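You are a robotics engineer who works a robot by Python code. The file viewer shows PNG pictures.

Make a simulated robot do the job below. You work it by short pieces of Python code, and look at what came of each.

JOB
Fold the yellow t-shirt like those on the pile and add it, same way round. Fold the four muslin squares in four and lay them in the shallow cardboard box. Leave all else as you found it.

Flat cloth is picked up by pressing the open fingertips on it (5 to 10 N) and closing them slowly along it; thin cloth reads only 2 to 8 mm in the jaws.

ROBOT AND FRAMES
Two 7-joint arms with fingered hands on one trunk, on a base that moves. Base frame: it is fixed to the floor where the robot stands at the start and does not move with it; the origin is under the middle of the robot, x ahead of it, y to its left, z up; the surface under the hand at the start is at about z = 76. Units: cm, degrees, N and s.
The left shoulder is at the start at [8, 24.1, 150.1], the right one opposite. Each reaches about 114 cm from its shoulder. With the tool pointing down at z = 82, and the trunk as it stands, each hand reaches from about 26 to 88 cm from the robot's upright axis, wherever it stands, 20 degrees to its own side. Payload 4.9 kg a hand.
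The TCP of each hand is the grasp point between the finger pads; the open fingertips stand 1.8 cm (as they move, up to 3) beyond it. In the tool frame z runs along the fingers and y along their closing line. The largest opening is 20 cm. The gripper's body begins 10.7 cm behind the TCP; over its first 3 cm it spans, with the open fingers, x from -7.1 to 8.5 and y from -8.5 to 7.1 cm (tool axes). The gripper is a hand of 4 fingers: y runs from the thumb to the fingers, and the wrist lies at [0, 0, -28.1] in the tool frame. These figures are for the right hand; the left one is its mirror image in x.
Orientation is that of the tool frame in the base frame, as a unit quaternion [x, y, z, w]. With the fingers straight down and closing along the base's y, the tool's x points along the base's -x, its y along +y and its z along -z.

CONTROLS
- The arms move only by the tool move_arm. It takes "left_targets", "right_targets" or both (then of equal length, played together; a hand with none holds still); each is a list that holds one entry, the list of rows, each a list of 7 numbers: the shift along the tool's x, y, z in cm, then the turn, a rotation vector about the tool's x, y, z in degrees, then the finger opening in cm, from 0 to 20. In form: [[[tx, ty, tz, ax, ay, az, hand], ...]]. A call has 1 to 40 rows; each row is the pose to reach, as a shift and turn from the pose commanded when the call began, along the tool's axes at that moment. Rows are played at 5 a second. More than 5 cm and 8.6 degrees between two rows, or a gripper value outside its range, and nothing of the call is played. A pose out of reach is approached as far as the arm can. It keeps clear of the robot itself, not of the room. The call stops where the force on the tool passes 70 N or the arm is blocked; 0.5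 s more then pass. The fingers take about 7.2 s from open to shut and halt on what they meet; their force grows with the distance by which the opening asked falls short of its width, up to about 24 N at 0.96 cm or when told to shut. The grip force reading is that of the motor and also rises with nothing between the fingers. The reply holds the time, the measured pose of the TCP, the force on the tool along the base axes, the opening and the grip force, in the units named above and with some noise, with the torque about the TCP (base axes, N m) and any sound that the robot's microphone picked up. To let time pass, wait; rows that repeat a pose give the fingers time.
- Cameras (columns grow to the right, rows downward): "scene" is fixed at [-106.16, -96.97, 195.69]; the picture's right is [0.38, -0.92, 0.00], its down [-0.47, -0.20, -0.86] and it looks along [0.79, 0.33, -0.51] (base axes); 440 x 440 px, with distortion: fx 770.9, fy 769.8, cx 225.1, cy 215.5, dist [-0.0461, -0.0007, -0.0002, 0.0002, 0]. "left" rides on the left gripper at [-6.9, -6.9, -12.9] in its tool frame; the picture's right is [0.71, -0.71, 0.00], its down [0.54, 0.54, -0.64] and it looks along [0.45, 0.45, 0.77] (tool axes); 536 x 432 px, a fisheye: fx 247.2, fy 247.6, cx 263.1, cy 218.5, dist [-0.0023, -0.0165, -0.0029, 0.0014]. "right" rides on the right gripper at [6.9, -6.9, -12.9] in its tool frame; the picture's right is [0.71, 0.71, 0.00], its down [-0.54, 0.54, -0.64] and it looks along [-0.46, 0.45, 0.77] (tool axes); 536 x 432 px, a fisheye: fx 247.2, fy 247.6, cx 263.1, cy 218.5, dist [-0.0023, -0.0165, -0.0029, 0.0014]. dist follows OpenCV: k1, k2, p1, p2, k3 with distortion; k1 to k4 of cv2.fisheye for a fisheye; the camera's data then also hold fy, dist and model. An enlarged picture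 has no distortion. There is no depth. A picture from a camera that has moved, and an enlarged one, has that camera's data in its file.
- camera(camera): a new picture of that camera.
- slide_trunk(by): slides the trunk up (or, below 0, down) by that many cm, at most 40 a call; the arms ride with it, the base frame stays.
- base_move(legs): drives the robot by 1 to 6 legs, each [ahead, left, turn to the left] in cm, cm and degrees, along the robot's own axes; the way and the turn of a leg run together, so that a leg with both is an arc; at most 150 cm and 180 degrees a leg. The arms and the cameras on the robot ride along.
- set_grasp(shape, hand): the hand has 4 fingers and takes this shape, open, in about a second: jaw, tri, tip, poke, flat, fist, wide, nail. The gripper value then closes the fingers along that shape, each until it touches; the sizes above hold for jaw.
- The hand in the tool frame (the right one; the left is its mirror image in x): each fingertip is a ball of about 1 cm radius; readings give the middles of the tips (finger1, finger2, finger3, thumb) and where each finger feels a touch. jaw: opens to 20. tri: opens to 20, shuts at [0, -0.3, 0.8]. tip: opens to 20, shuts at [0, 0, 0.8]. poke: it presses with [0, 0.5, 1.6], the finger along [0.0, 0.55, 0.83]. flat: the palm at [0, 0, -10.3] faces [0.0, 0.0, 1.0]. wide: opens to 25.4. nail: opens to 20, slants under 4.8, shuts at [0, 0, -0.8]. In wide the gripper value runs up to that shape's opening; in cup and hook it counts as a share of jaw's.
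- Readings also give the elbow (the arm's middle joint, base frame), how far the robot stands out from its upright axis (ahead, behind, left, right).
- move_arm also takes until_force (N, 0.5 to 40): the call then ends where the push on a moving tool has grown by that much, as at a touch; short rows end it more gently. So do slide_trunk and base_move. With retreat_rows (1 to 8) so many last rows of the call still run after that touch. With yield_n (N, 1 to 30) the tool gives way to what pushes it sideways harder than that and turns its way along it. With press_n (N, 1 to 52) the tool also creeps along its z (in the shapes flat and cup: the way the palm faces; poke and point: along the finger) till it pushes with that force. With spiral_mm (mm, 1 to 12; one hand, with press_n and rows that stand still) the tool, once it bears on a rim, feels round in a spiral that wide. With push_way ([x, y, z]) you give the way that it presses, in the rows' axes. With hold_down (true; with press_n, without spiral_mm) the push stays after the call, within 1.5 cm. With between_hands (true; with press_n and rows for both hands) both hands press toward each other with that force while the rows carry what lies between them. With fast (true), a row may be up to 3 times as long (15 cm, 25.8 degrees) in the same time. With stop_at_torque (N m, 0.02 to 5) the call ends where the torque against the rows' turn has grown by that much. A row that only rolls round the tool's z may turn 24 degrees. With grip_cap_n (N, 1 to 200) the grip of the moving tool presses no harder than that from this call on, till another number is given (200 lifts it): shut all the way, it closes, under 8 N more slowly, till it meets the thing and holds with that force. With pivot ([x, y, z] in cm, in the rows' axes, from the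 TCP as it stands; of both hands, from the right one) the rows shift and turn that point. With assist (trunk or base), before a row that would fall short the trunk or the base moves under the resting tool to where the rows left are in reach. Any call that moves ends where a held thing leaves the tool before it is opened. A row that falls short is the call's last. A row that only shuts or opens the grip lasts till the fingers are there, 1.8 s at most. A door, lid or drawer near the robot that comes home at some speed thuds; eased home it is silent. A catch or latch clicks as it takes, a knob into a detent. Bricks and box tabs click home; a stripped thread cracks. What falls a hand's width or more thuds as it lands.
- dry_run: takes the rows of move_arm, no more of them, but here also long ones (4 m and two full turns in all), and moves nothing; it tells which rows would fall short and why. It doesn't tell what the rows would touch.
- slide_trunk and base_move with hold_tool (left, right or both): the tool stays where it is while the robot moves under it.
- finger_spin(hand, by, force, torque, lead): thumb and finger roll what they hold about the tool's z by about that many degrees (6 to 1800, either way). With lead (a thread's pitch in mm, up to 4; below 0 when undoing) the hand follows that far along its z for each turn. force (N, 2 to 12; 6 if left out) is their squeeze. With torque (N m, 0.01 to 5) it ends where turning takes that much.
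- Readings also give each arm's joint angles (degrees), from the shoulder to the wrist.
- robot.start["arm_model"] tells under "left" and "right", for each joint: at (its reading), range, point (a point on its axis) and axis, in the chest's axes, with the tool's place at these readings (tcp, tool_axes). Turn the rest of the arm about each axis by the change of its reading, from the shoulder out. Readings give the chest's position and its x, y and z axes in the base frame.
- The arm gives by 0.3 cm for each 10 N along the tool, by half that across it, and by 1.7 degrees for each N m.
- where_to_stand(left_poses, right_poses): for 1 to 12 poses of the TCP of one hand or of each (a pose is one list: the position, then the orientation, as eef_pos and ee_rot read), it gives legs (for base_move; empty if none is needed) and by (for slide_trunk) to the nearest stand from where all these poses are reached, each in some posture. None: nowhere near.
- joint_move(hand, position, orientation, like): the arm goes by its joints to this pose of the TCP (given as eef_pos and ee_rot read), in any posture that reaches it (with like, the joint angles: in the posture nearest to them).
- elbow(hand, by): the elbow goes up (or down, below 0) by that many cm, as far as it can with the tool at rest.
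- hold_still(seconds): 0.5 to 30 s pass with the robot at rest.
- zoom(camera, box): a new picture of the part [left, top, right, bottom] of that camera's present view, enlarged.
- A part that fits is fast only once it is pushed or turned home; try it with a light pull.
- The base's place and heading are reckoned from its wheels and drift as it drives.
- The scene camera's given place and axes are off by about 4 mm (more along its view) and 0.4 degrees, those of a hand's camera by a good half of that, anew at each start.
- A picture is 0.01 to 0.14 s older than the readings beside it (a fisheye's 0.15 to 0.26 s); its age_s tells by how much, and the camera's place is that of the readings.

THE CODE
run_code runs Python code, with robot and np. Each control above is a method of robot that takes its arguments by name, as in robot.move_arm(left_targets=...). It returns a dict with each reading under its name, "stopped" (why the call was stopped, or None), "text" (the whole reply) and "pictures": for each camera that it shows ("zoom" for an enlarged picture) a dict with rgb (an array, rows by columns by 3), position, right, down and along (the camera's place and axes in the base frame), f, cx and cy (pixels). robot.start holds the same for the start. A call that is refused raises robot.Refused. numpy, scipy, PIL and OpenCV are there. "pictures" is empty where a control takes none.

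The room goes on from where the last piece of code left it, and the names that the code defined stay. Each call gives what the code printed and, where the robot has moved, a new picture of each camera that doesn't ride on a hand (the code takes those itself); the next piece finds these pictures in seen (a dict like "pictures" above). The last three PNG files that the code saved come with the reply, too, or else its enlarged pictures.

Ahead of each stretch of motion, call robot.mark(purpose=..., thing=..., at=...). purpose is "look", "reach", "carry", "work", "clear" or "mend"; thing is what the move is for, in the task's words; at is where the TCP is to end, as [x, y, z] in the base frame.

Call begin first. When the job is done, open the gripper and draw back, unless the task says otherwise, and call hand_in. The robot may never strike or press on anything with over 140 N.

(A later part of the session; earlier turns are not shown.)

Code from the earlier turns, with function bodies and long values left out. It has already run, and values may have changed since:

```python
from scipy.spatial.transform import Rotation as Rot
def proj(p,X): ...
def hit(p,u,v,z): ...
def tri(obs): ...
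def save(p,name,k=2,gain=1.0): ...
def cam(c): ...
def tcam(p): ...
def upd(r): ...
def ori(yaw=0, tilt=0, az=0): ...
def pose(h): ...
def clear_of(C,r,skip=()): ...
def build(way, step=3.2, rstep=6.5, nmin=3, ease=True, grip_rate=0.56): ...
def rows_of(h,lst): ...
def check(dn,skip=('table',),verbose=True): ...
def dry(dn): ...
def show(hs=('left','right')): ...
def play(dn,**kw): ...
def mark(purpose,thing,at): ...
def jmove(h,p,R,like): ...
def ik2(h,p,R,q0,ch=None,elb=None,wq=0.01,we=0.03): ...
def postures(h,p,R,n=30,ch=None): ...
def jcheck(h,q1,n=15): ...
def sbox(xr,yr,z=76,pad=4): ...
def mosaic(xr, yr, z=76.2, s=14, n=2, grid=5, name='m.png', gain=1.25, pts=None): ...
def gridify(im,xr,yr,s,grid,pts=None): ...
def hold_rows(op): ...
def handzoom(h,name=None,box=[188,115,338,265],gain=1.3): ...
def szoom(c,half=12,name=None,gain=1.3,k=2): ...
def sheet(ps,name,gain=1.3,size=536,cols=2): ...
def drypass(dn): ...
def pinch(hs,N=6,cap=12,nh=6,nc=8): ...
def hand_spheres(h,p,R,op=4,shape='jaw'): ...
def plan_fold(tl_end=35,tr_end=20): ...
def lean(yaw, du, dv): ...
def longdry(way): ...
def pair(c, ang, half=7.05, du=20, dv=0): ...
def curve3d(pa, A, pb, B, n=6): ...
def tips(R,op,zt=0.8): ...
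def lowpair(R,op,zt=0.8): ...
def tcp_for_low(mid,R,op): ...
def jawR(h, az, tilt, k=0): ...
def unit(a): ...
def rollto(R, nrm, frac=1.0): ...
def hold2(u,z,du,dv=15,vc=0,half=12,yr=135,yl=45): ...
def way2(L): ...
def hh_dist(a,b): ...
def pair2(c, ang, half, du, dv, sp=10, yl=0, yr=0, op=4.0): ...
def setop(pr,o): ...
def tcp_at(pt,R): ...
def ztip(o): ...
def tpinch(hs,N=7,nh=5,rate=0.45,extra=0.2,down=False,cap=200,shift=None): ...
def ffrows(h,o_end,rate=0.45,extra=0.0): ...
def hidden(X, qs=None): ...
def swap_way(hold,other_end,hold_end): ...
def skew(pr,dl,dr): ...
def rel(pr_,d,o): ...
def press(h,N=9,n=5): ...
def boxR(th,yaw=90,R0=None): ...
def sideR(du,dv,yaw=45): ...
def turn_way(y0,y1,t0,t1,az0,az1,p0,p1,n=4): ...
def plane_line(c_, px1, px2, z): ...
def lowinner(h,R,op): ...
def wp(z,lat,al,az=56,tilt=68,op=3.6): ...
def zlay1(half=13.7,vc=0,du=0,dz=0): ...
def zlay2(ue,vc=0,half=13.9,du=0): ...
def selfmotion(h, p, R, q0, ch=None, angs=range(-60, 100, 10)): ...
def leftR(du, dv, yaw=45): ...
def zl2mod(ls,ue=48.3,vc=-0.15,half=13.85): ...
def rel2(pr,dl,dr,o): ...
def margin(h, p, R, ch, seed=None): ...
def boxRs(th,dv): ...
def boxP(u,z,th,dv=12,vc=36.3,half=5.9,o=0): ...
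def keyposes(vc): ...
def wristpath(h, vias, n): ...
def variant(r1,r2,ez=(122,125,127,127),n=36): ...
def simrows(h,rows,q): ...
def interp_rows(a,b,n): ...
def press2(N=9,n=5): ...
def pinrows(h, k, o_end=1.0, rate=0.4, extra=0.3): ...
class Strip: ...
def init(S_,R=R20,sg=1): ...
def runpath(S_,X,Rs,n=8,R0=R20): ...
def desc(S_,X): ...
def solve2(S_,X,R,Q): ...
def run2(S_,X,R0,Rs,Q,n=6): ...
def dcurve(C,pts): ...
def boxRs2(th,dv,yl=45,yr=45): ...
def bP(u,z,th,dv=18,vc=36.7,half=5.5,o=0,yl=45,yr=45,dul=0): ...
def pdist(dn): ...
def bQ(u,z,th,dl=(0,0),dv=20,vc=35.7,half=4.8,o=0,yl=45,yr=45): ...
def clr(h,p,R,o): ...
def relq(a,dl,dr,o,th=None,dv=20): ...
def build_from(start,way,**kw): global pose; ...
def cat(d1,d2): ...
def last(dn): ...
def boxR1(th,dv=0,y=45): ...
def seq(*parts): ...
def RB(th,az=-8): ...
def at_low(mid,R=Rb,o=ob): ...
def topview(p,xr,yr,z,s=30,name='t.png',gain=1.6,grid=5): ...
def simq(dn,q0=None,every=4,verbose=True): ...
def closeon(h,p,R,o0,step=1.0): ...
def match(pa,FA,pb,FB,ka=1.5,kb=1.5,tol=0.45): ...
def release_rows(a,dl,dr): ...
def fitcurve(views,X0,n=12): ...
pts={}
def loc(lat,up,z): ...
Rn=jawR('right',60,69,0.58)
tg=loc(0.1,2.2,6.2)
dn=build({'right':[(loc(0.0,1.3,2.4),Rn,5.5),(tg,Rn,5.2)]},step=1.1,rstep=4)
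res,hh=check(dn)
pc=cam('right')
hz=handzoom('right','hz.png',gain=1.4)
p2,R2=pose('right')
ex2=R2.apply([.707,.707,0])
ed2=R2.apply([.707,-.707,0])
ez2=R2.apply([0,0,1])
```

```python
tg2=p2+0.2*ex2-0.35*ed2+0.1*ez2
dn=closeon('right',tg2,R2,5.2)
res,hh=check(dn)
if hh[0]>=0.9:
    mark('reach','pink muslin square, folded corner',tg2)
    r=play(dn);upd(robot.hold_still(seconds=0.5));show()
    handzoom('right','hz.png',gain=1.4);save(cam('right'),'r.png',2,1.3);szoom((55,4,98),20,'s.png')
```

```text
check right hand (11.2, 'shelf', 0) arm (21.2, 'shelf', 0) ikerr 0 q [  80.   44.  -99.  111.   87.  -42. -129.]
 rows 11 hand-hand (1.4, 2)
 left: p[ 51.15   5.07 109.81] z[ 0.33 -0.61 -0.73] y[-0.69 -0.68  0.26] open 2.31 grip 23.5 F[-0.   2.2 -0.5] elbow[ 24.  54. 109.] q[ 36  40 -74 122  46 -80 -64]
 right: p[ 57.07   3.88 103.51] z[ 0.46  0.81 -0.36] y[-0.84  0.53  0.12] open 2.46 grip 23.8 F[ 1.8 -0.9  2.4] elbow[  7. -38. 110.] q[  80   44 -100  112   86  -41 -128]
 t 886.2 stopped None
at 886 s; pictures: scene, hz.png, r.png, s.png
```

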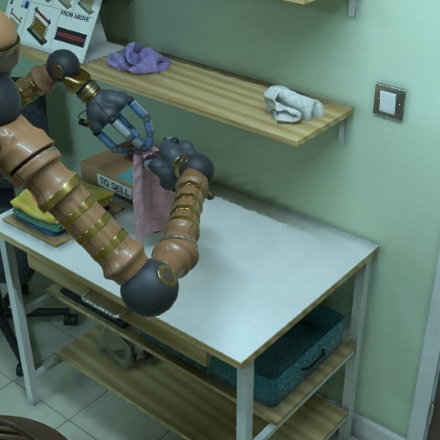

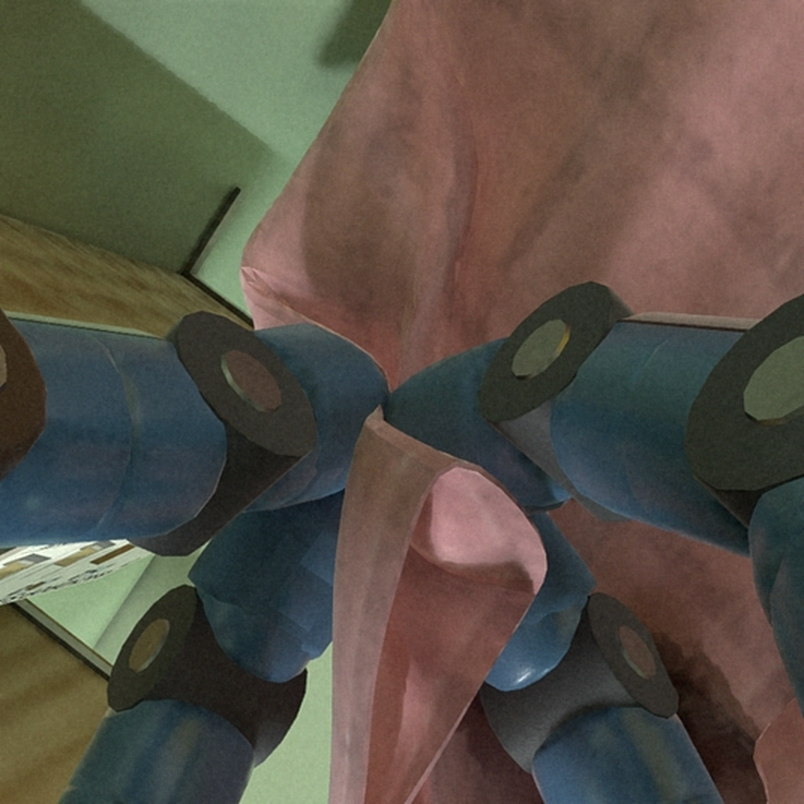

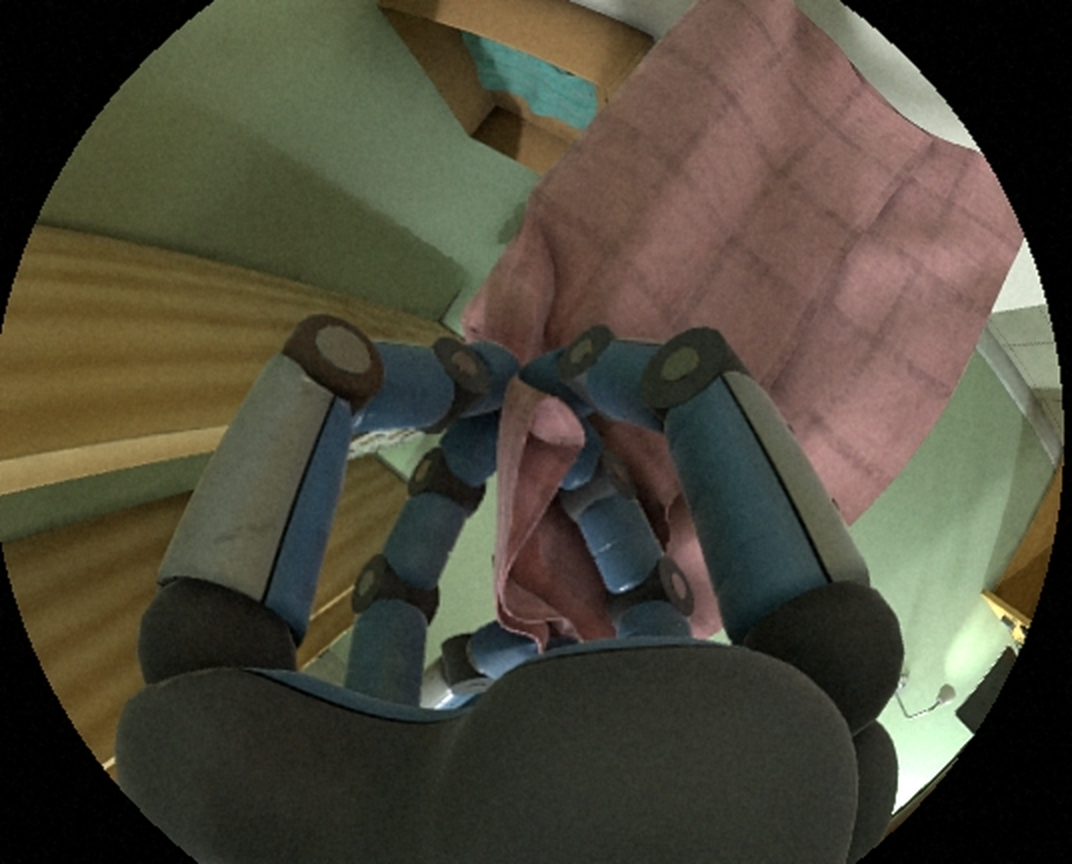

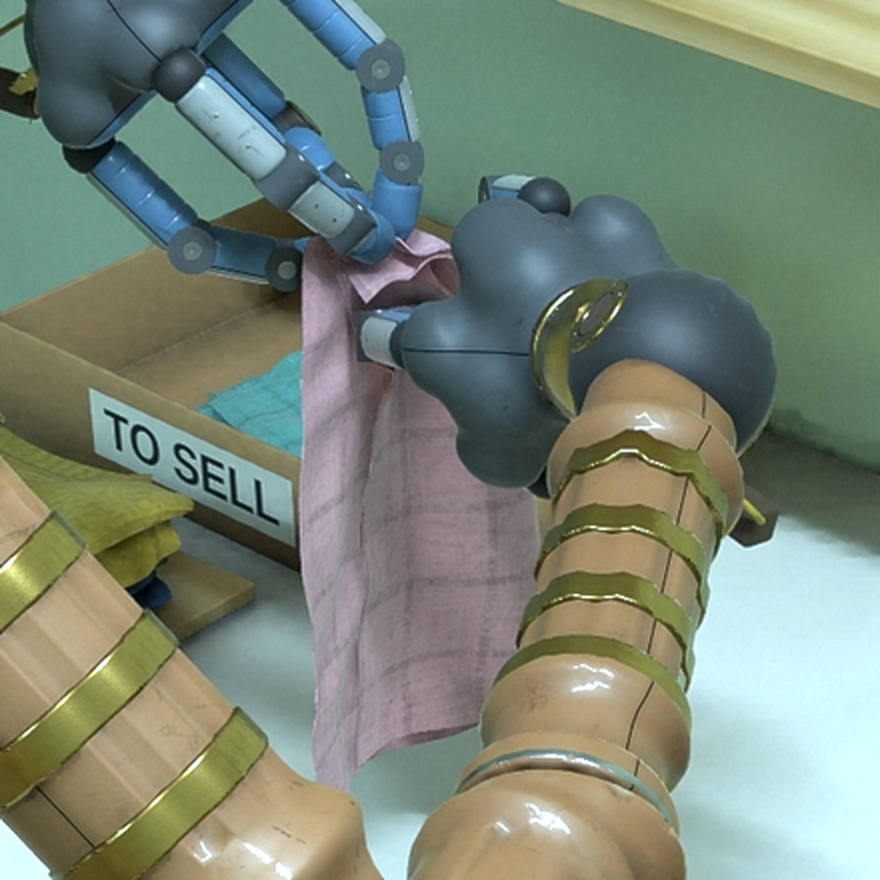

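```python
show()
endq=bQ(56,116,58,(0,-2.1),vc=12,half=4.5)
def plan_sp(vc=12):
    endq=bQ(56,116,58,(0,-2.1),vc=vc,half=4.55)
    mid=(((52.8,vc/2+5.5,112.2),ori(85,48,-48),0),((57.2,vc/2-1.6,110.0),ori(48,62,38),0))
    return build(way2([mid,endq]),step=2.2,rstep=5)
dn=plan_sp(8)
print(pdist(dn));check(dn);simq(dn)
```

```text
left: p[ 51.15   5.07 109.81] z[ 0.33 -0.61 -0.73] y[-0.69 -0.68  0.26] open 2.31 grip 23.5 F[-0.   2.2 -0.5] elbow[ 24.  54. 109.] q[ 36  40 -74 122  46 -80 -64]
 right: p[ 57.07   3.88 103.51] z[ 0.46  0.81 -0.36] y[-0.84  0.53  0.12] open 2.46 grip 23.8 F[ 1.8 -0.9  2.4] elbow[  7. -38. 110.] q[  80   44 -100  112   86  -41 -128]
 t 886.2 stopped None
[8.4 8.2 8.1 8.  7.9 7.9 7.9 7.9 7.9 8.  8.  8.1 8.1 8.2 8.2 8.3 8.3 8.4
 8.5 8.5 8.6 8.6 8.7 8.8 8.8 8.9 8.9 8.9]
 check left hand (11.5, 'shelf', 27) arm (21.2, 'chair', 6) ikerr 0 q [  38.   75. -106.  132.   10.  -74. -131.]
 check right hand (9.8, 'shelf', 8) arm (21.5, 'shelf', 0) ikerr 0 q [ 70.  44. -93. 139.  21. -70. -90.]
 rows 28 hand-hand (1.4, 22)
 sim left margin 15 err 0.0 [[37, 45, -78, 123, 44, -79, -76], [40, 49, -82, 126, 42, -76, -90], [43, 54, -87, 127, 40, -71, -103], [43, 60, -91, 129, 34, -71, -112], [41, 66, -95, 131, 26, -72, -119], [40, 71, -101, 132, 17, -74, -125], [38, 75, -106, 132, 10, -74, -131]]
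 sim right margin 8 err 0.0 [[81, 46, -100, 116, 75, -40, -117], [82, 45, -99, 122, 59, -43, -106], [81, 42, -98, 127, 46, -50, -98], [79, 42, -96, 131, 37, -55, -94], [76, 42, -94, 134, 31, -61, -93], [73, 43, -93, 137, 26, -66, -91], [70, 44, -93, 139, 21, -70, -90]]
at 886 s; pictures: none, as the robot has not moved
```

```python
if drypass(dn):
    mark('carry','pink muslin square',dn['right'][-1][0])
    r=play(dn);upd(robot.hold_still(seconds=0.5));show()
    save(cam('left'),'l.png',2,1.3);save(cam('right'),'r.png',2,1.3);szoom((56,8,101),20,'s.png')
```

```text
left: p[ 55.87  12.47 114.02] z[ 0.8  -0.35 -0.49] y[-0.16  0.66 -0.73] open 2.1 grip 23.6 F[-3.4 -3.9  4.4] elbow[ 33.  64. 130.] q[  40   74 -106  133    8  -73 -132]
 right: p[ 56.01   3.7  115.93] z[ 0.8   0.34 -0.5 ] y[-0.58  0.66 -0.47] open 2.22 grip 24.0 F[ 4.   4.1 -2.3] elbow[ 12. -36. 110.] q[ 70  43 -93 139  20 -71 -90]
 t 893.2 stopped None
at 893 s; pictures: scene, l.png, r.png, s.png
```

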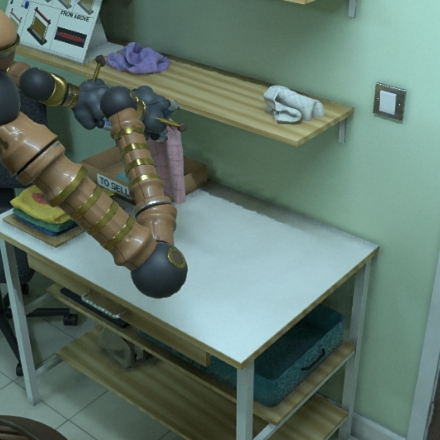

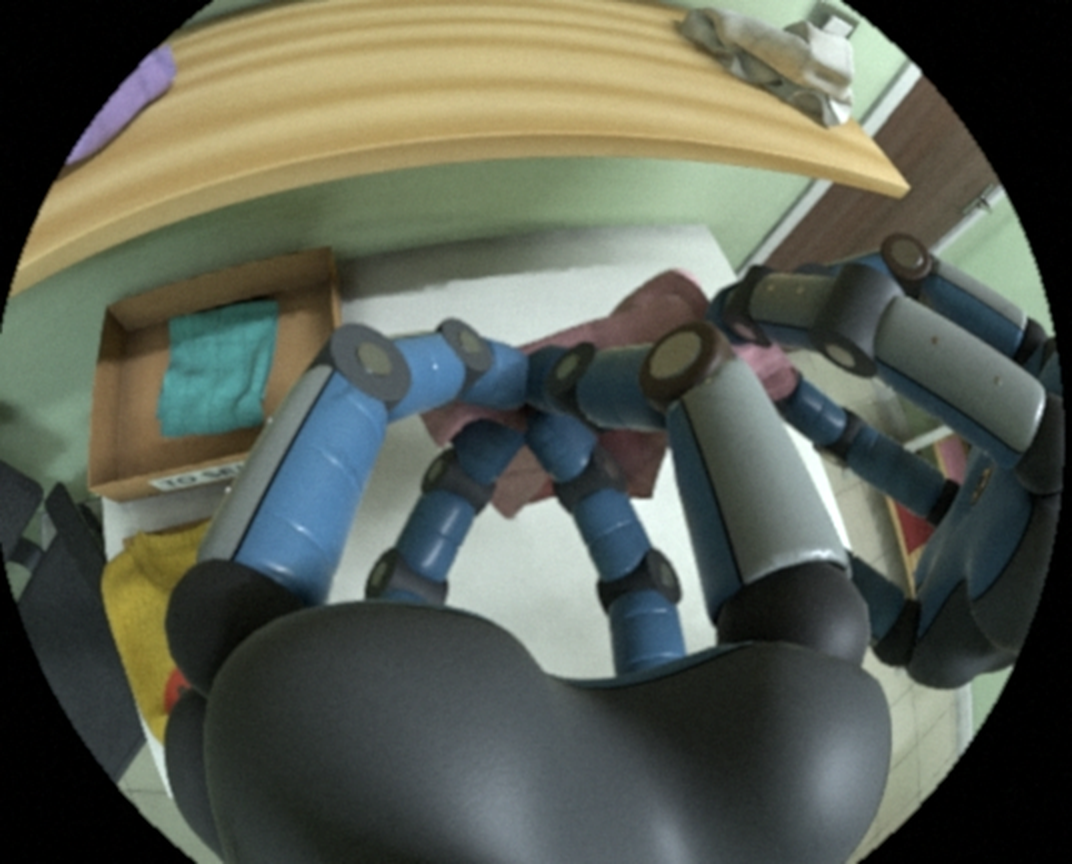

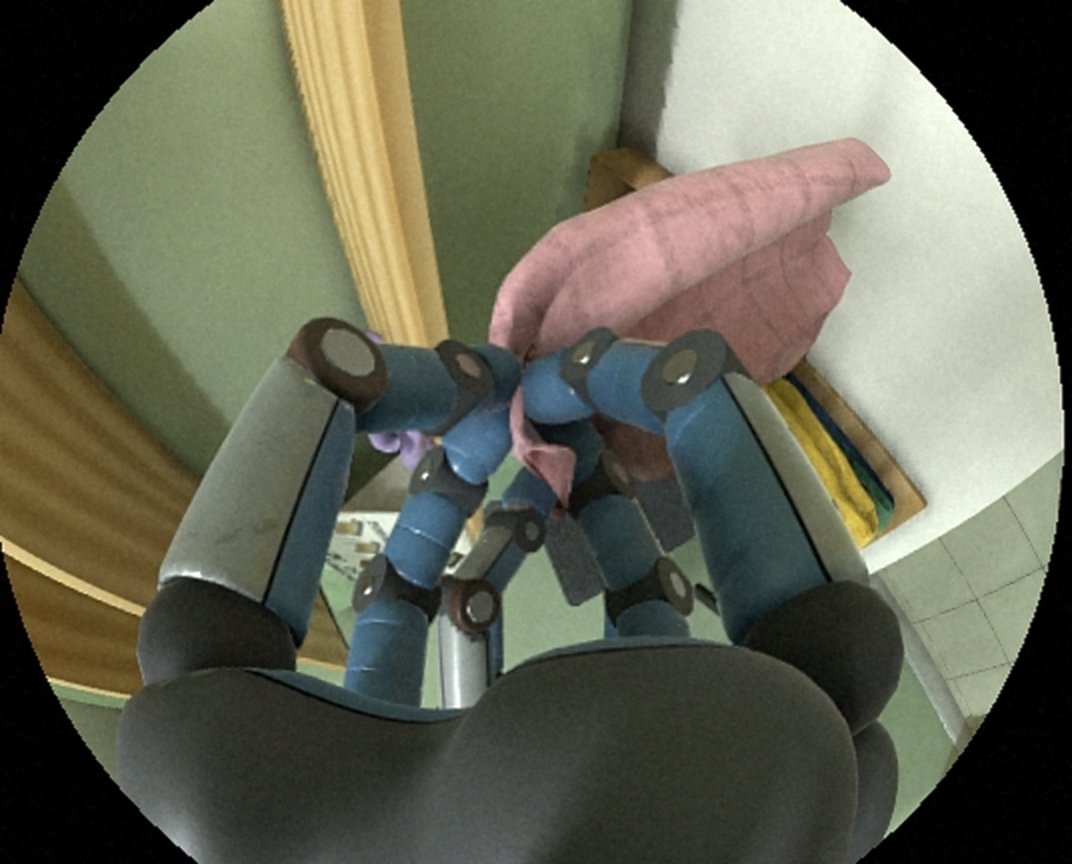

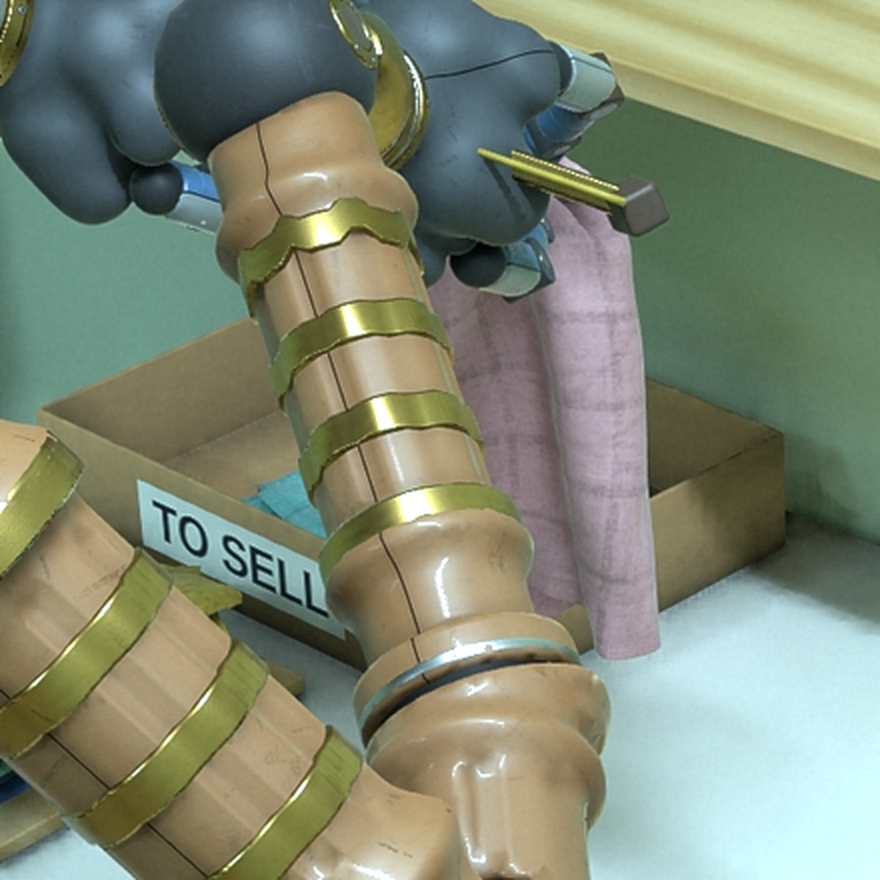

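```python
zr=handzoom('right','zr.png',box=[320,50,470,200],gain=1.4)
zl=handzoom('left','zl.png',box=[205,120,375,290],gain=1.6)
```

```text
at 893 s; pictures: zr.png, zl.png
```

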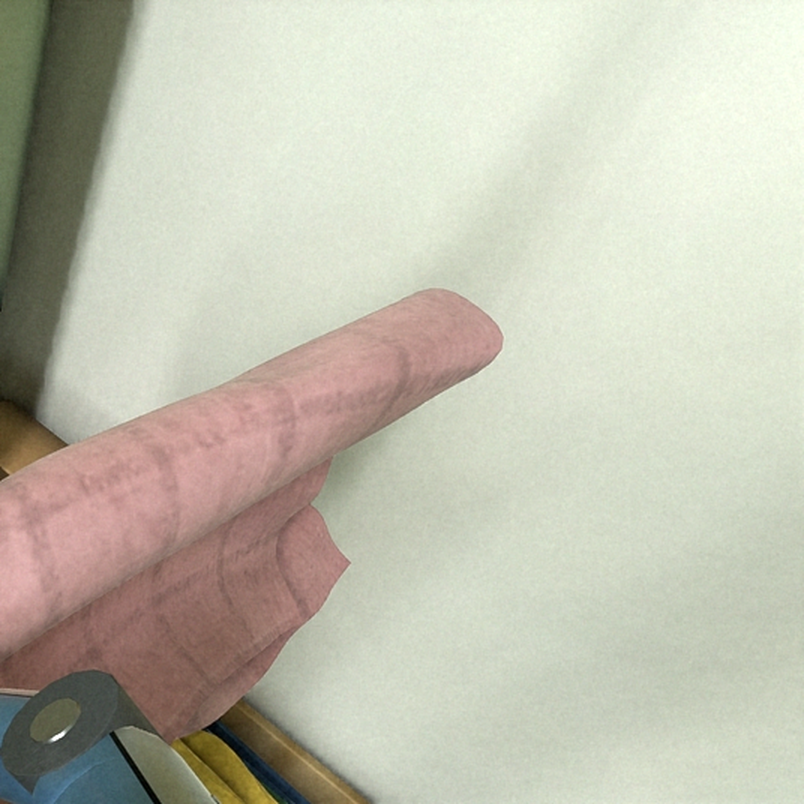

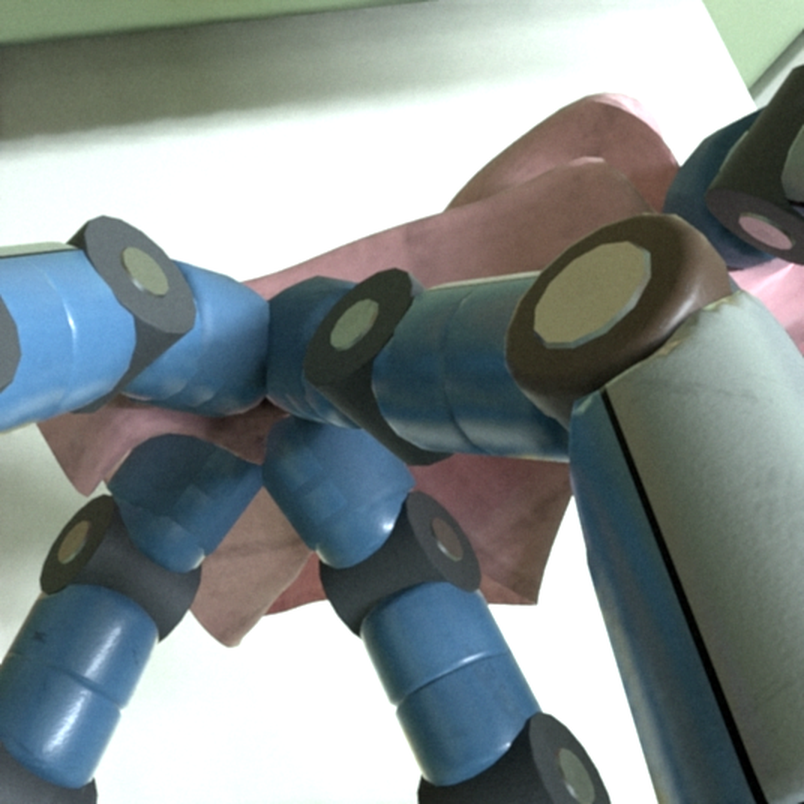

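```python
sz=szoom((56,8,101),20,None)
print('tip',tri([(zr,503/1.5,340/1.5),(sz,600/2,658/2)]))
print('outer',tri([(zr,445/1.5,288/1.5),(sz,660/2,650/2)]))
print('tipL',tri([(zr,503/1.5,340/1.5),(zl,537/1.5,603/1.5)]))
print('corner',tri([(zr,350/1.5,565/1.5),(zl,235/1.5,645/1.5)]))
for z in (87,88):
    print(z,[hit(zr,u/1.5,v/1.5,z).round(1).tolist() for u,v in [(503,340),(440,288),(330,460),(308,503),(350,565)]])
    print(z,[hit(zl,u/1.5,v/1.5,z).round(1).tolist() for u,v in [(537,603),(480,603),(325,602),(270,613),(235,645)]])
```

```text
tip (array([56.13, -1.33, 92.96]), [0.13, 0.13])
outer (array([58.96, -1.97, 92.32]), [0.24, 0.24])
tipL (array([54.68, -1.67, 94.33]), [1.13, 1.13])
corner (array([56.25,  8.54, 88.53]), [0.33, 0.33])
87 [[57.9, 0.4, 87.0], [60.9, -0.2, 87.0], [60.7, 6.1, 87.0], [60.4, 8.1, 87.0], [57.0, 9.4, 87.0]]
87 [[54.2, -5.2, 87.0], [54.9, -2.7, 87.0], [56.8, 4.0, 87.0], [57.0, 6.4, 87.0], [56.1, 8.3, 87.0]]
88 [[57.6, 0.1, 88.0], [60.5, -0.5, 88.0], [60.3, 5.6, 88.0], [60.0, 7.5, 88.0], [56.7, 8.8, 88.0]]
88 [[54.1, -4.7, 88.0], [54.8, -2.2, 88.0], [56.7, 4.3, 88.0], [56.8, 6.7, 88.0], [56.0, 8.5, 88.0]]
at 893 s; pictures: 1598_zoom.png
```

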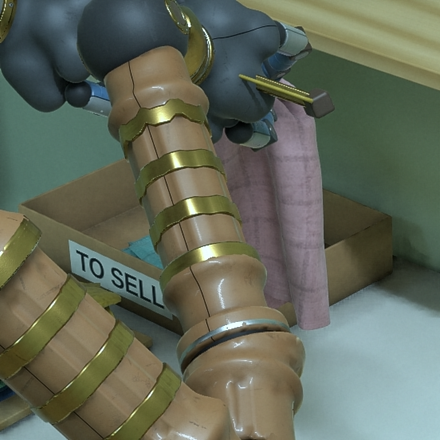

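```python
for half,dz in [(4.5,-0.2),(4.55,0.0)]:
    e=bQ(57,116,58,(0,dz),vc=30,half=half)
    dn=build(way2([bQ(56.3,116,58,(0,dz*0.5-0.3),vc=15,half=half),e]),step=2.6,rstep=5)
    print(pdist(dn));res,hh=check(dn);qs=simq(dn)
    print([hidden((58,30+dv_,z_),qs) for dv_ in (-8,0,8) for z_ in (88,100)])
```

```text
[8.6 8.5 8.6 8.6 8.6 8.7 8.7 8.7 8.6 8.6 8.6]
 check left hand (10.5, 'shelf', 10) arm (26.0, 'chair', 0) ikerr 0 q [  70.   85. -109.  137.   15.  -47. -139.]
 check right hand (10.6, 'shelf', 9) arm (28.3, 'table', 7) ikerr 0 q [ 29.  42. -81. 127.   3. -83. -76.]
 rows 11 hand-hand (1.8, 1)
 sim left margin 10 err 0.0 [[50, 78, -106, 136, 12, -67, -134], [64, 83, -108, 137, 14, -54, -137], [70, 85, -109, 137, 15, -47, -139]]
 sim right margin 8 err 0.0 [[56, 41, -89, 136, 13, -76, -85], [39, 41, -84, 131, 6, -81, -79], [29, 42, -81, 127, 3, -83, -76]]
[-3.8, -2.5, -4.0, -4.6, -4.7, -1.8]
[8.6 8.6 8.7 8.7 8.8 8.8 8.8 8.8 8.8 8.7 8.7]
 check left hand (10.6, 'shelf', 9) arm (26.0, 'chair', 0) ikerr 0 q [  70.   86. -109.  137.   15.  -47. -139.]
 check right hand (10.6, 'shelf', 9) arm (28.2, 'table', 8) ikerr 0 q [ 30.  42. -81. 127.   3. -83. -76.]
 rows 11 hand-hand (1.9, 2)
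 sim left margin 9 err 0.0 [[50, 79, -106, 136, 12, -67, -134], [64, 83, -108, 138, 14, -55, -137], [70, 86, -109, 137, 15, -47, -139]]
 sim right margin 8 err 0.0 [[56, 41, -89, 136, 13, -76, -85], [39, 41, -84, 131, 6, -81, -79], [30, 42, -81, 127, 3, -83, -76]]
[-3.9, -2.5, -4.0, -4.6, -4.7, -1.8]
at 893 s; pictures: none, as the robot has not moved
```

```python
e=bQ(56.3,116,58,(0,0.0),vc=13,half=4.5)
dn=build(way2([e]),step=1.3,rstep=5);print(pdist(dn));res,hh=check(dn)
if hh[0]>=1 and drypass(dn):
    mark('carry','pink muslin square',dn['right'][-1][0])
    r=play(dn);upd(robot.hold_still(seconds=0.6));show()
    save(cam('left'),'l.png',2,1.3);save(cam('right'),'r.png',2,1.3);sz=szoom((56,13,101),20,'s.png')
```

```text
[8.6 8.5 8.5 8.5 8.6 8.6 8.6]
 check left hand (11.3, 'shelf', 4) arm (25.6, 'chair', 0) ikerr 0 q [  46.   78. -105.  135.   12.  -70. -133.]
 check right hand (11.3, 'shelf', 4) arm (31.2, 'table', 6) ikerr 0 q [ 61.  42. -91. 137.  16. -74. -87.]
 rows 7 hand-hand (1.8, 5)
 left: p[ 56.31  17.62 115.91] z[ 0.79 -0.34 -0.5 ] y[-0.17  0.67 -0.73] open 2.1 grip 23.5 F[-2.4 -2.   1.2] elbow[ 30.  68. 133.] q[  46   78 -105  136   12  -70 -133]
 right: p[ 56.3    8.49 116.13] z[ 0.8   0.34 -0.5 ] y[-0.58  0.67 -0.47] open 2.22 grip 23.9 F[3.4 2.4 0.3] elbow[ 16. -33. 110.] q[ 61  42 -91 138  15 -75 -86]
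 t 896.2 stopped None
at 896 s; pictures: scene, l.png, r.png, s.png
```

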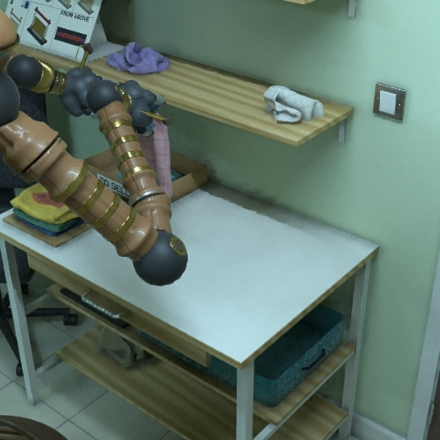

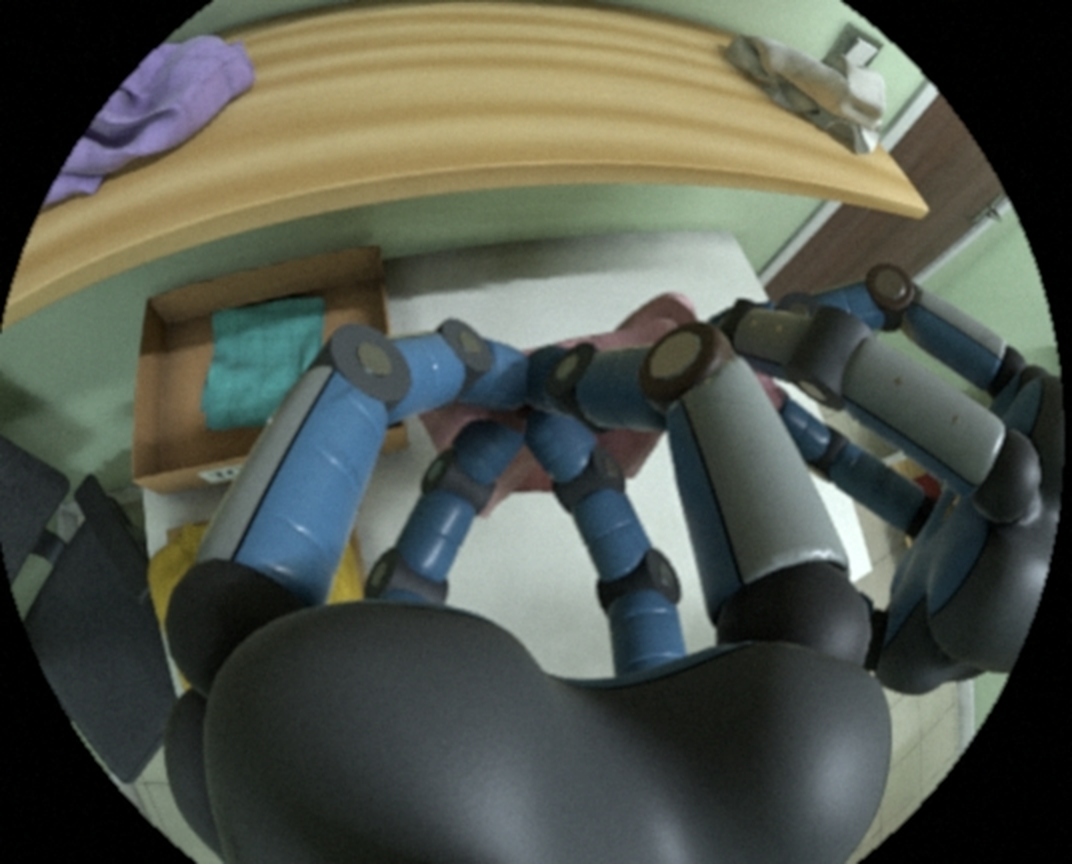

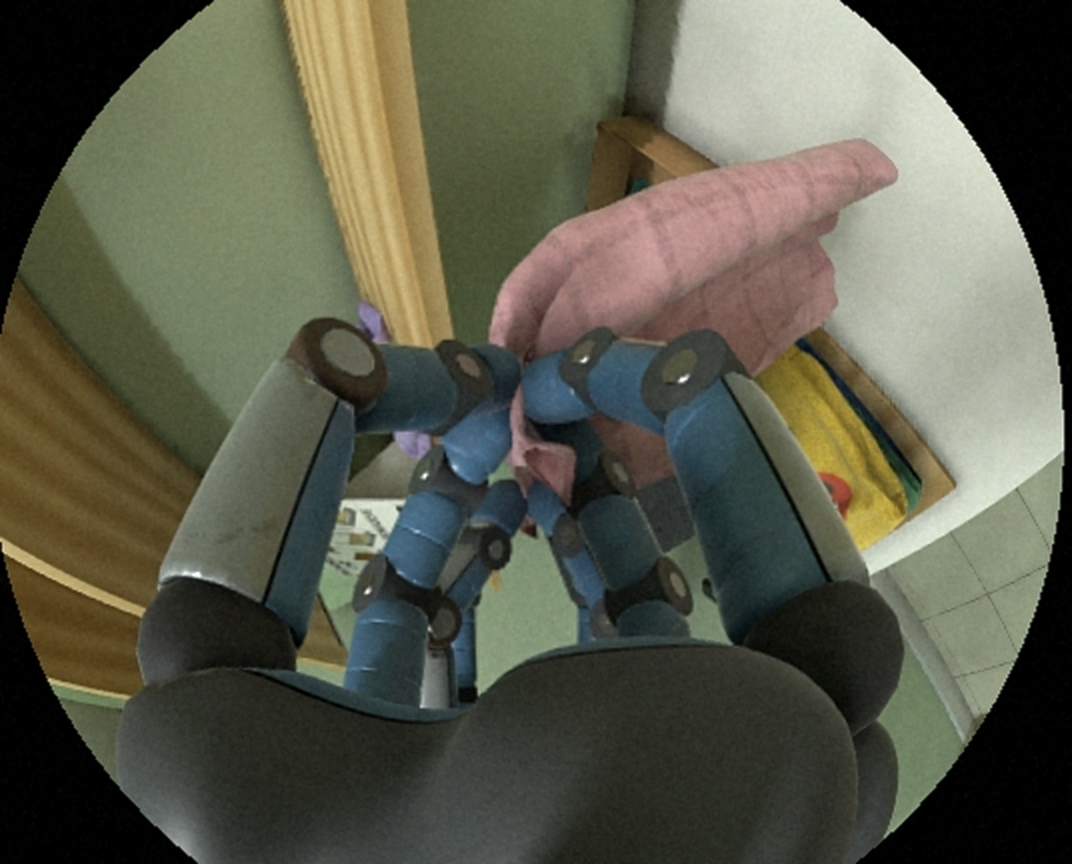

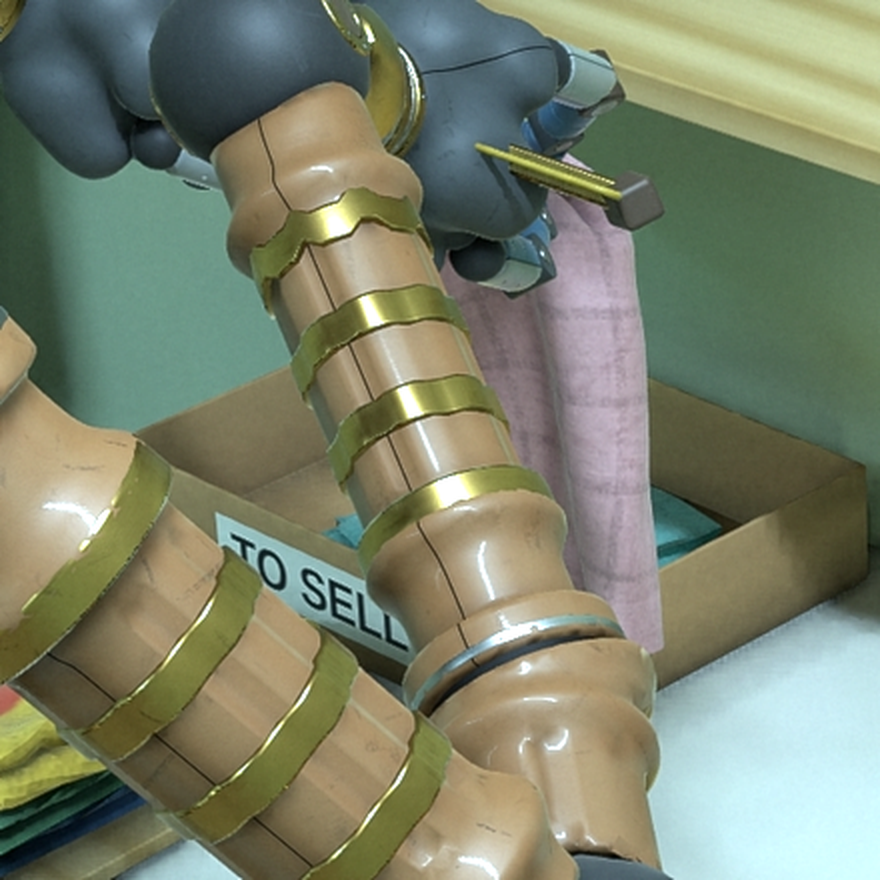

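```python
def bQ2(u,z,th,dl=(0,0),dvl=40,dvr=0,vc=35.7,half=4.5,o=0,yl=45,yr=45,thr=None):
    Rl=Rot.from_euler('y',-th,degrees=True)*Rot.from_euler('x',-dvl,degrees=True)*ori(yl,0,0)
    Rr=Rot.from_euler('y',-(th if thr is None else thr),degrees=True)*Rot.from_euler('x',dvr,degrees=True)*ori(yr,0,0)
    return ((np.array([u+dl[0],vc+half,z+dl[1]]),Rl,o),(np.array([u,vc-half,z]),Rr,o))
for dvl,dvr in [(40,0),(35,3),(45,-5)]:
    print('---',dvl,dvr)
    e=bQ2(56.3,116,58,(0,0),dvl,dvr,vc=15)
    dn=build(way2([e]),step=1.3,rstep=4);print(pdist(dn)[-1]);res,hh=check(dn);simq(dn,every=50)
    L=[bQ2(u,z,th,(0,0),dvl,dvr,vc=vc) for u,z,th,vc in [(58.5,116,58,33),(62,112,62,36.4),(66,107.2,68,36.4),(71,102,72,36.4),(77,98.2,73,36.4),(83,96.8,72,36.4),(87.5,96.4,71,36.4)]]
    d2=cat(dn,build_from(last(dn),way2(L)));check(d2);simq(d2,every=8)
```

```text
--- 40 0
8.6
 check left hand (11.0, 'shelf', 6) arm (29.3, 'chair', 7) ikerr 0 q [  59.   80. -109.  131.   14.  -33. -139.]
 check right hand (11.3, 'shelf', 0) arm (29.1, 'table', 5) ikerr 0 q [  40.   43.  -86.  134.   -5. -101.  -77.]
 rows 8 hand-hand (1.9, 0)
 sim left margin 12 err 0.0 [[59, 80, -109, 131, 14, -33, -139]]
 sim right margin 9 err 0.0 [[40, 43, -86, 134, -5, -101, -77]]
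 check left hand (-1.2, 'chair', 23) arm (-1.7, 'chair', 24) ikerr 0 q [  40.   65. -104.   47.    7.   30. -151.]
 check right hand (3.8, 'shelf', 19) arm (7.5, 'shelf', 27) ikerr 0 q [-12.  57. -76.  40. -21. -49. -39.]
 rows 28 hand-hand (1.9, 0)
 sim left margin 12 err 0.0 [[59, 80, -109, 131, 14, -33, -139], [76, 89, -115, 118, 15, -1, -144], [57, 63, -107, 73, 5, 19, -156], [40, 65, -104, 47, 7, 30, -151]]
 sim right margin 9 err 0.0 [[40, 43, -86, 134, -5, -101, -77], [6, 49, -76, 108, -10, -100, -65], [0, 50, -80, 66, -25, -65, -44], [-12, 57, -76, 40, -21, -49, -39]]
--- 35 3
8.6
 check left hand (11.1, 'shelf', 5) arm (29.5, 'chair', 0) ikerr 0 q [  58.   80. -108.  133.   13.  -42. -138.]
 check right hand (11.3, 'shelf', 0) arm (29.1, 'table', 5) ikerr 0 q [ 42.  42. -87. 135.  -2. -97. -78.]
 rows 7 hand-hand (1.9, 3)
 sim left margin 12 err 0.0 [[58, 80, -108, 133, 13, -42, -138]]
 sim right margin 9 err 0.0 [[42, 42, -87, 135, -2, -97, -78]]
 check left hand (0.4, 'shelf', 21) arm (-0.2, 'chair', 23) ikerr 0 q [  43.   63. -101.   54.    4.   20. -152.]
 check right hand (3.8, 'shelf', 18) arm (7.5, 'shelf', 26) ikerr 0 q [ -9.  56. -76.  43. -22. -47. -40.]
 rows 27 hand-hand (1.9, 3)
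 sim left margin 12 err 0.0 [[60, 81, -108, 133, 14, -39, -138], [76, 83, -114, 117, 12, -8, -146], [55, 61, -104, 71, 2, 13, -155], [43, 63, -101, 54, 4, 20, -152]]
 sim right margin 9 err 0.0 [[39, 43, -85, 134, -3, -98, -77], [9, 47, -78, 106, -13, -92, -64], [-1, 51, -79, 61, -25, -58, -43], [-9, 56, -76, 43, -22, -47, -40]]
--- 45 -5
8.6
 check left hand (10.6, 'shelf', 8) arm (28.0, 'shelf', 8) ikerr 0 q [  61.   81. -110.  129.   15.  -24. -140.]
 check right hand (11.3, 'shelf', 0) arm (29.1, 'table', 5) ikerr 0 q [  35.   44.  -85.  132.   -8. -106.  -76.]
 rows 9 hand-hand (1.9, 0)
 sim left margin 12 err 0.0 [[61, 81, -110, 129, 15, -24, -140]]
 sim right margin 9 err 0.0 [[35, 44, -85, 132, -8, -106, -76]]
 check left hand (-3.0, 'chair', 24) arm (-3.0, 'chair', 25) ikerr 0 q [  36.   65. -106.   37.   10.   41. -150.]
 check right hand (3.7, 'shelf', 20) arm (7.4, 'shelf', 28) ikerr 0 q [-17.  59. -75.  32. -20. -52. -37.]
 rows 29 hand-hand (1.9, 0)
 sim left margin 12 err 0.0 [[60, 81, -109, 129, 15, -26, -140], [75, 93, -116, 119, 17, 4, -141], [59, 66, -111, 75, 7, 24, -157], [36, 65, -106, 37, 10, 41, -150]]
 sim right margin 4 err 0.0 [[36, 44, -85, 133, -7, -105, -76], [4, 50, -74, 110, -10, -109, -66], [-2, 49, -80, 69, -25, -74, -45], [-17, 59, -75, 32, -20, -52, -37]]
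at 896 s; pictures: none, as the robot has not moved
```

```python
e=bQ2(56.3,116,56,(0,0),37,1,vc=15)
dn=build(way2([e]),step=1.3,rstep=4);print(pdist(dn));res,hh=check(dn)
if hh[0]>=1 and drypass(dn):
    mark('work','pink muslin square, straighten the hanging strip',dn['right'][-1][0])
    r=play(dn);upd(robot.hold_still(seconds=0.6));show()
    save(cam('left'),'l.png',2,1.3);save(cam('right'),'r.png',2,1.3);sz=szoom((56,14,101),20,'s.png')
```

```text
[8.7 8.7 8.7 8.7 8.6 8.6 8.6]
 check left hand (11.0, 'shelf', 6) arm (29.6, 'chair', 0) ikerr 0 q [  58.   81. -108.  132.   17.  -38. -138.]
 check right hand (11.3, 'shelf', 0) arm (29.4, 'table', 4) ikerr 0 q [  40.   44.  -85.  134.   -1. -101.  -77.]
 rows 7 hand-hand (1.9, 2)
 left: p[ 56.37  19.54 115.99] z[ 0.67 -0.6  -0.45] y[-0.05  0.57 -0.82] open 2.1 grip 24.2 F[-2.8  2.2  0.9] elbow[ 24.  75. 134.] q[  59   81 -107  133   17  -39 -139]
 right: p[ 56.22  10.29 116.  ] z[ 0.83  0.02 -0.56] y[-0.4   0.71 -0.58] open 2.22 grip 24.3 F[ 1.3 -2.7  1.9] elbow[ 25. -25. 111.] q[  39   43  -84  135   -2 -102  -77]
 t 899.7 stopped None
at 900 s; pictures: scene, l.png, r.png, s.png
```

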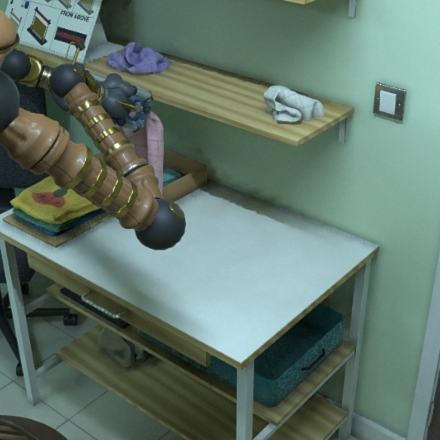

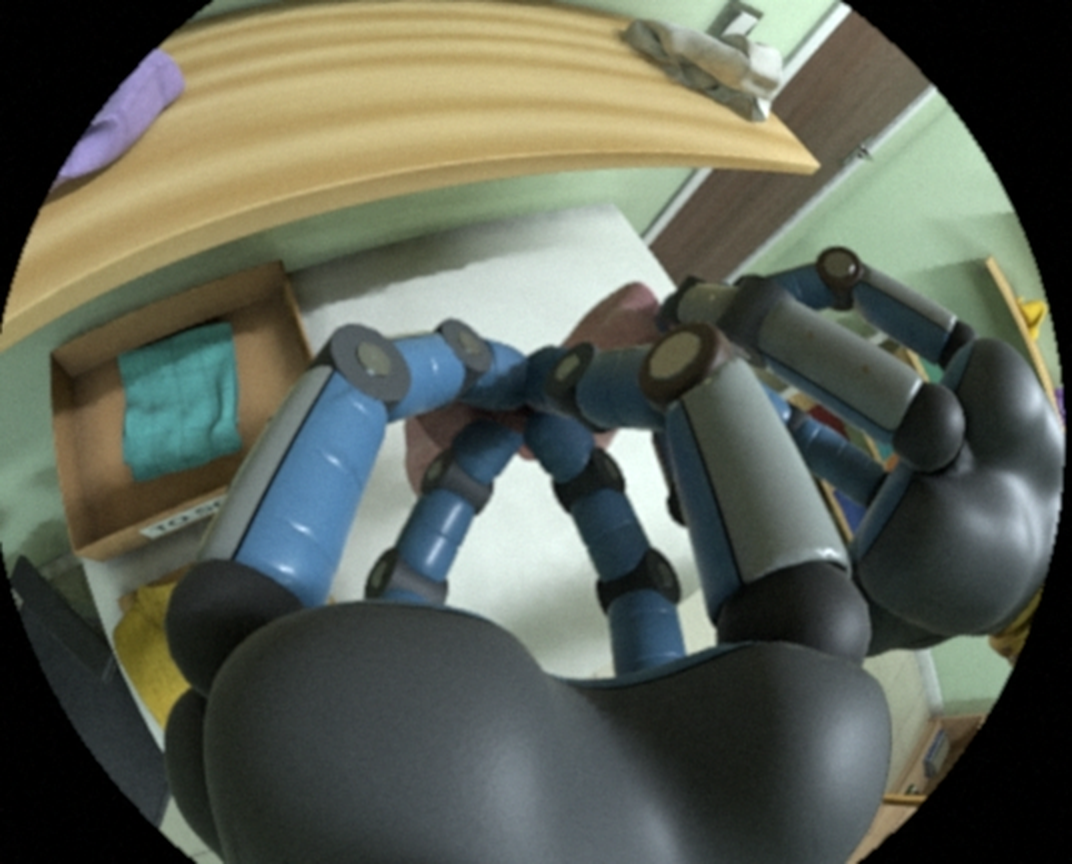

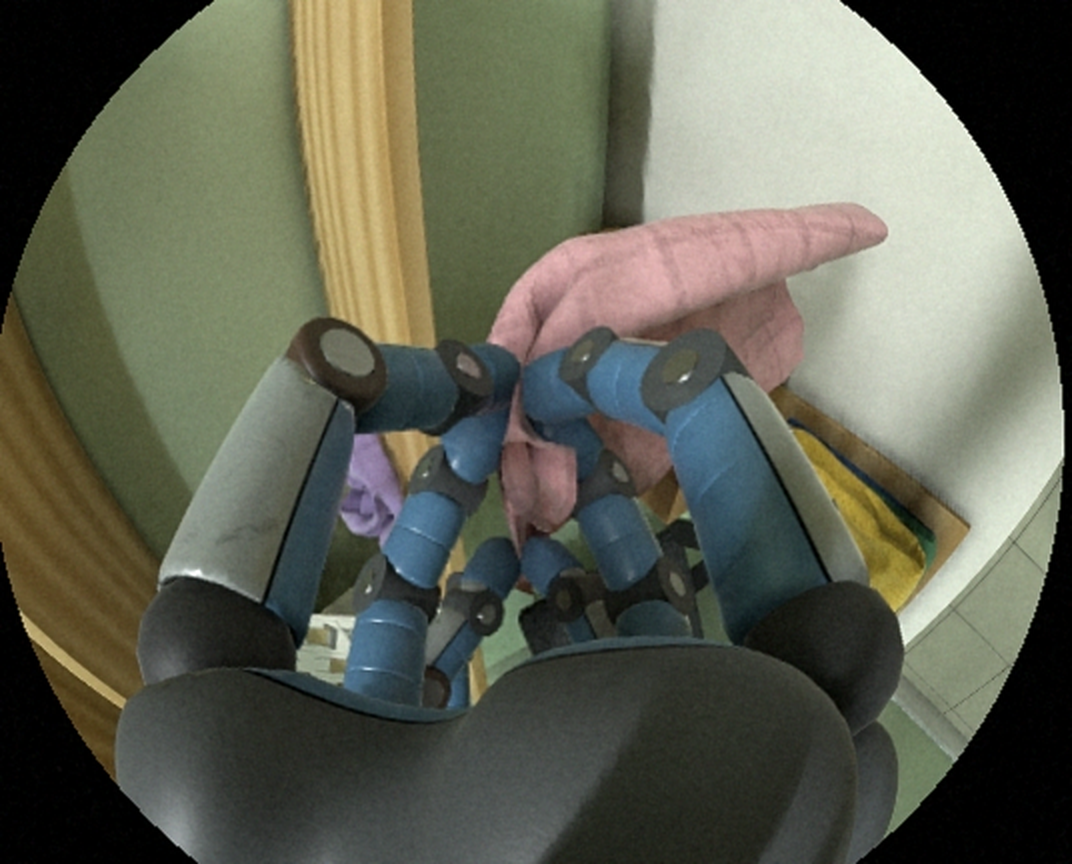

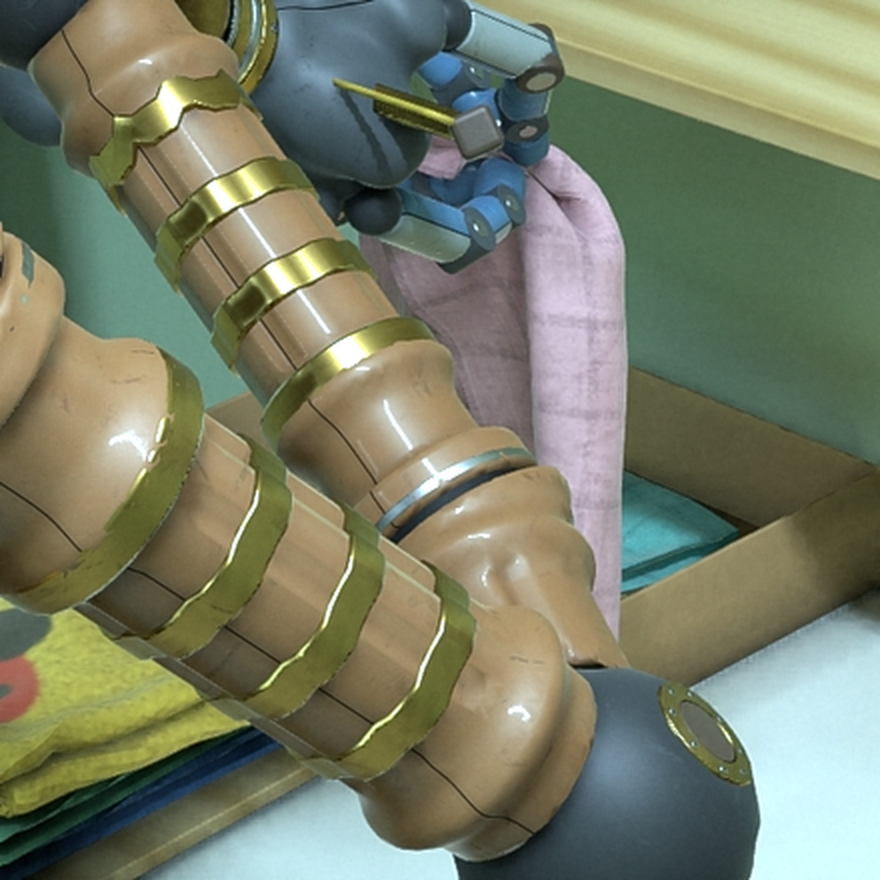

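```python
zr=handzoom('right','zr.png',box=[300,70,460,230],gain=1.4)
zl=handzoom('left','zl.png',box=[185,120,355,290],gain=1.6)
sz=szoom((58,10,106),10,'s.png')
print(np.round(zr['position'],1),np.round(zl['position'],1))
```

```text
[ 45.5   0.3 123.1] [ 53.3  27.2 129.9]
at 900 s; pictures: zr.png, zl.png, s.png
```

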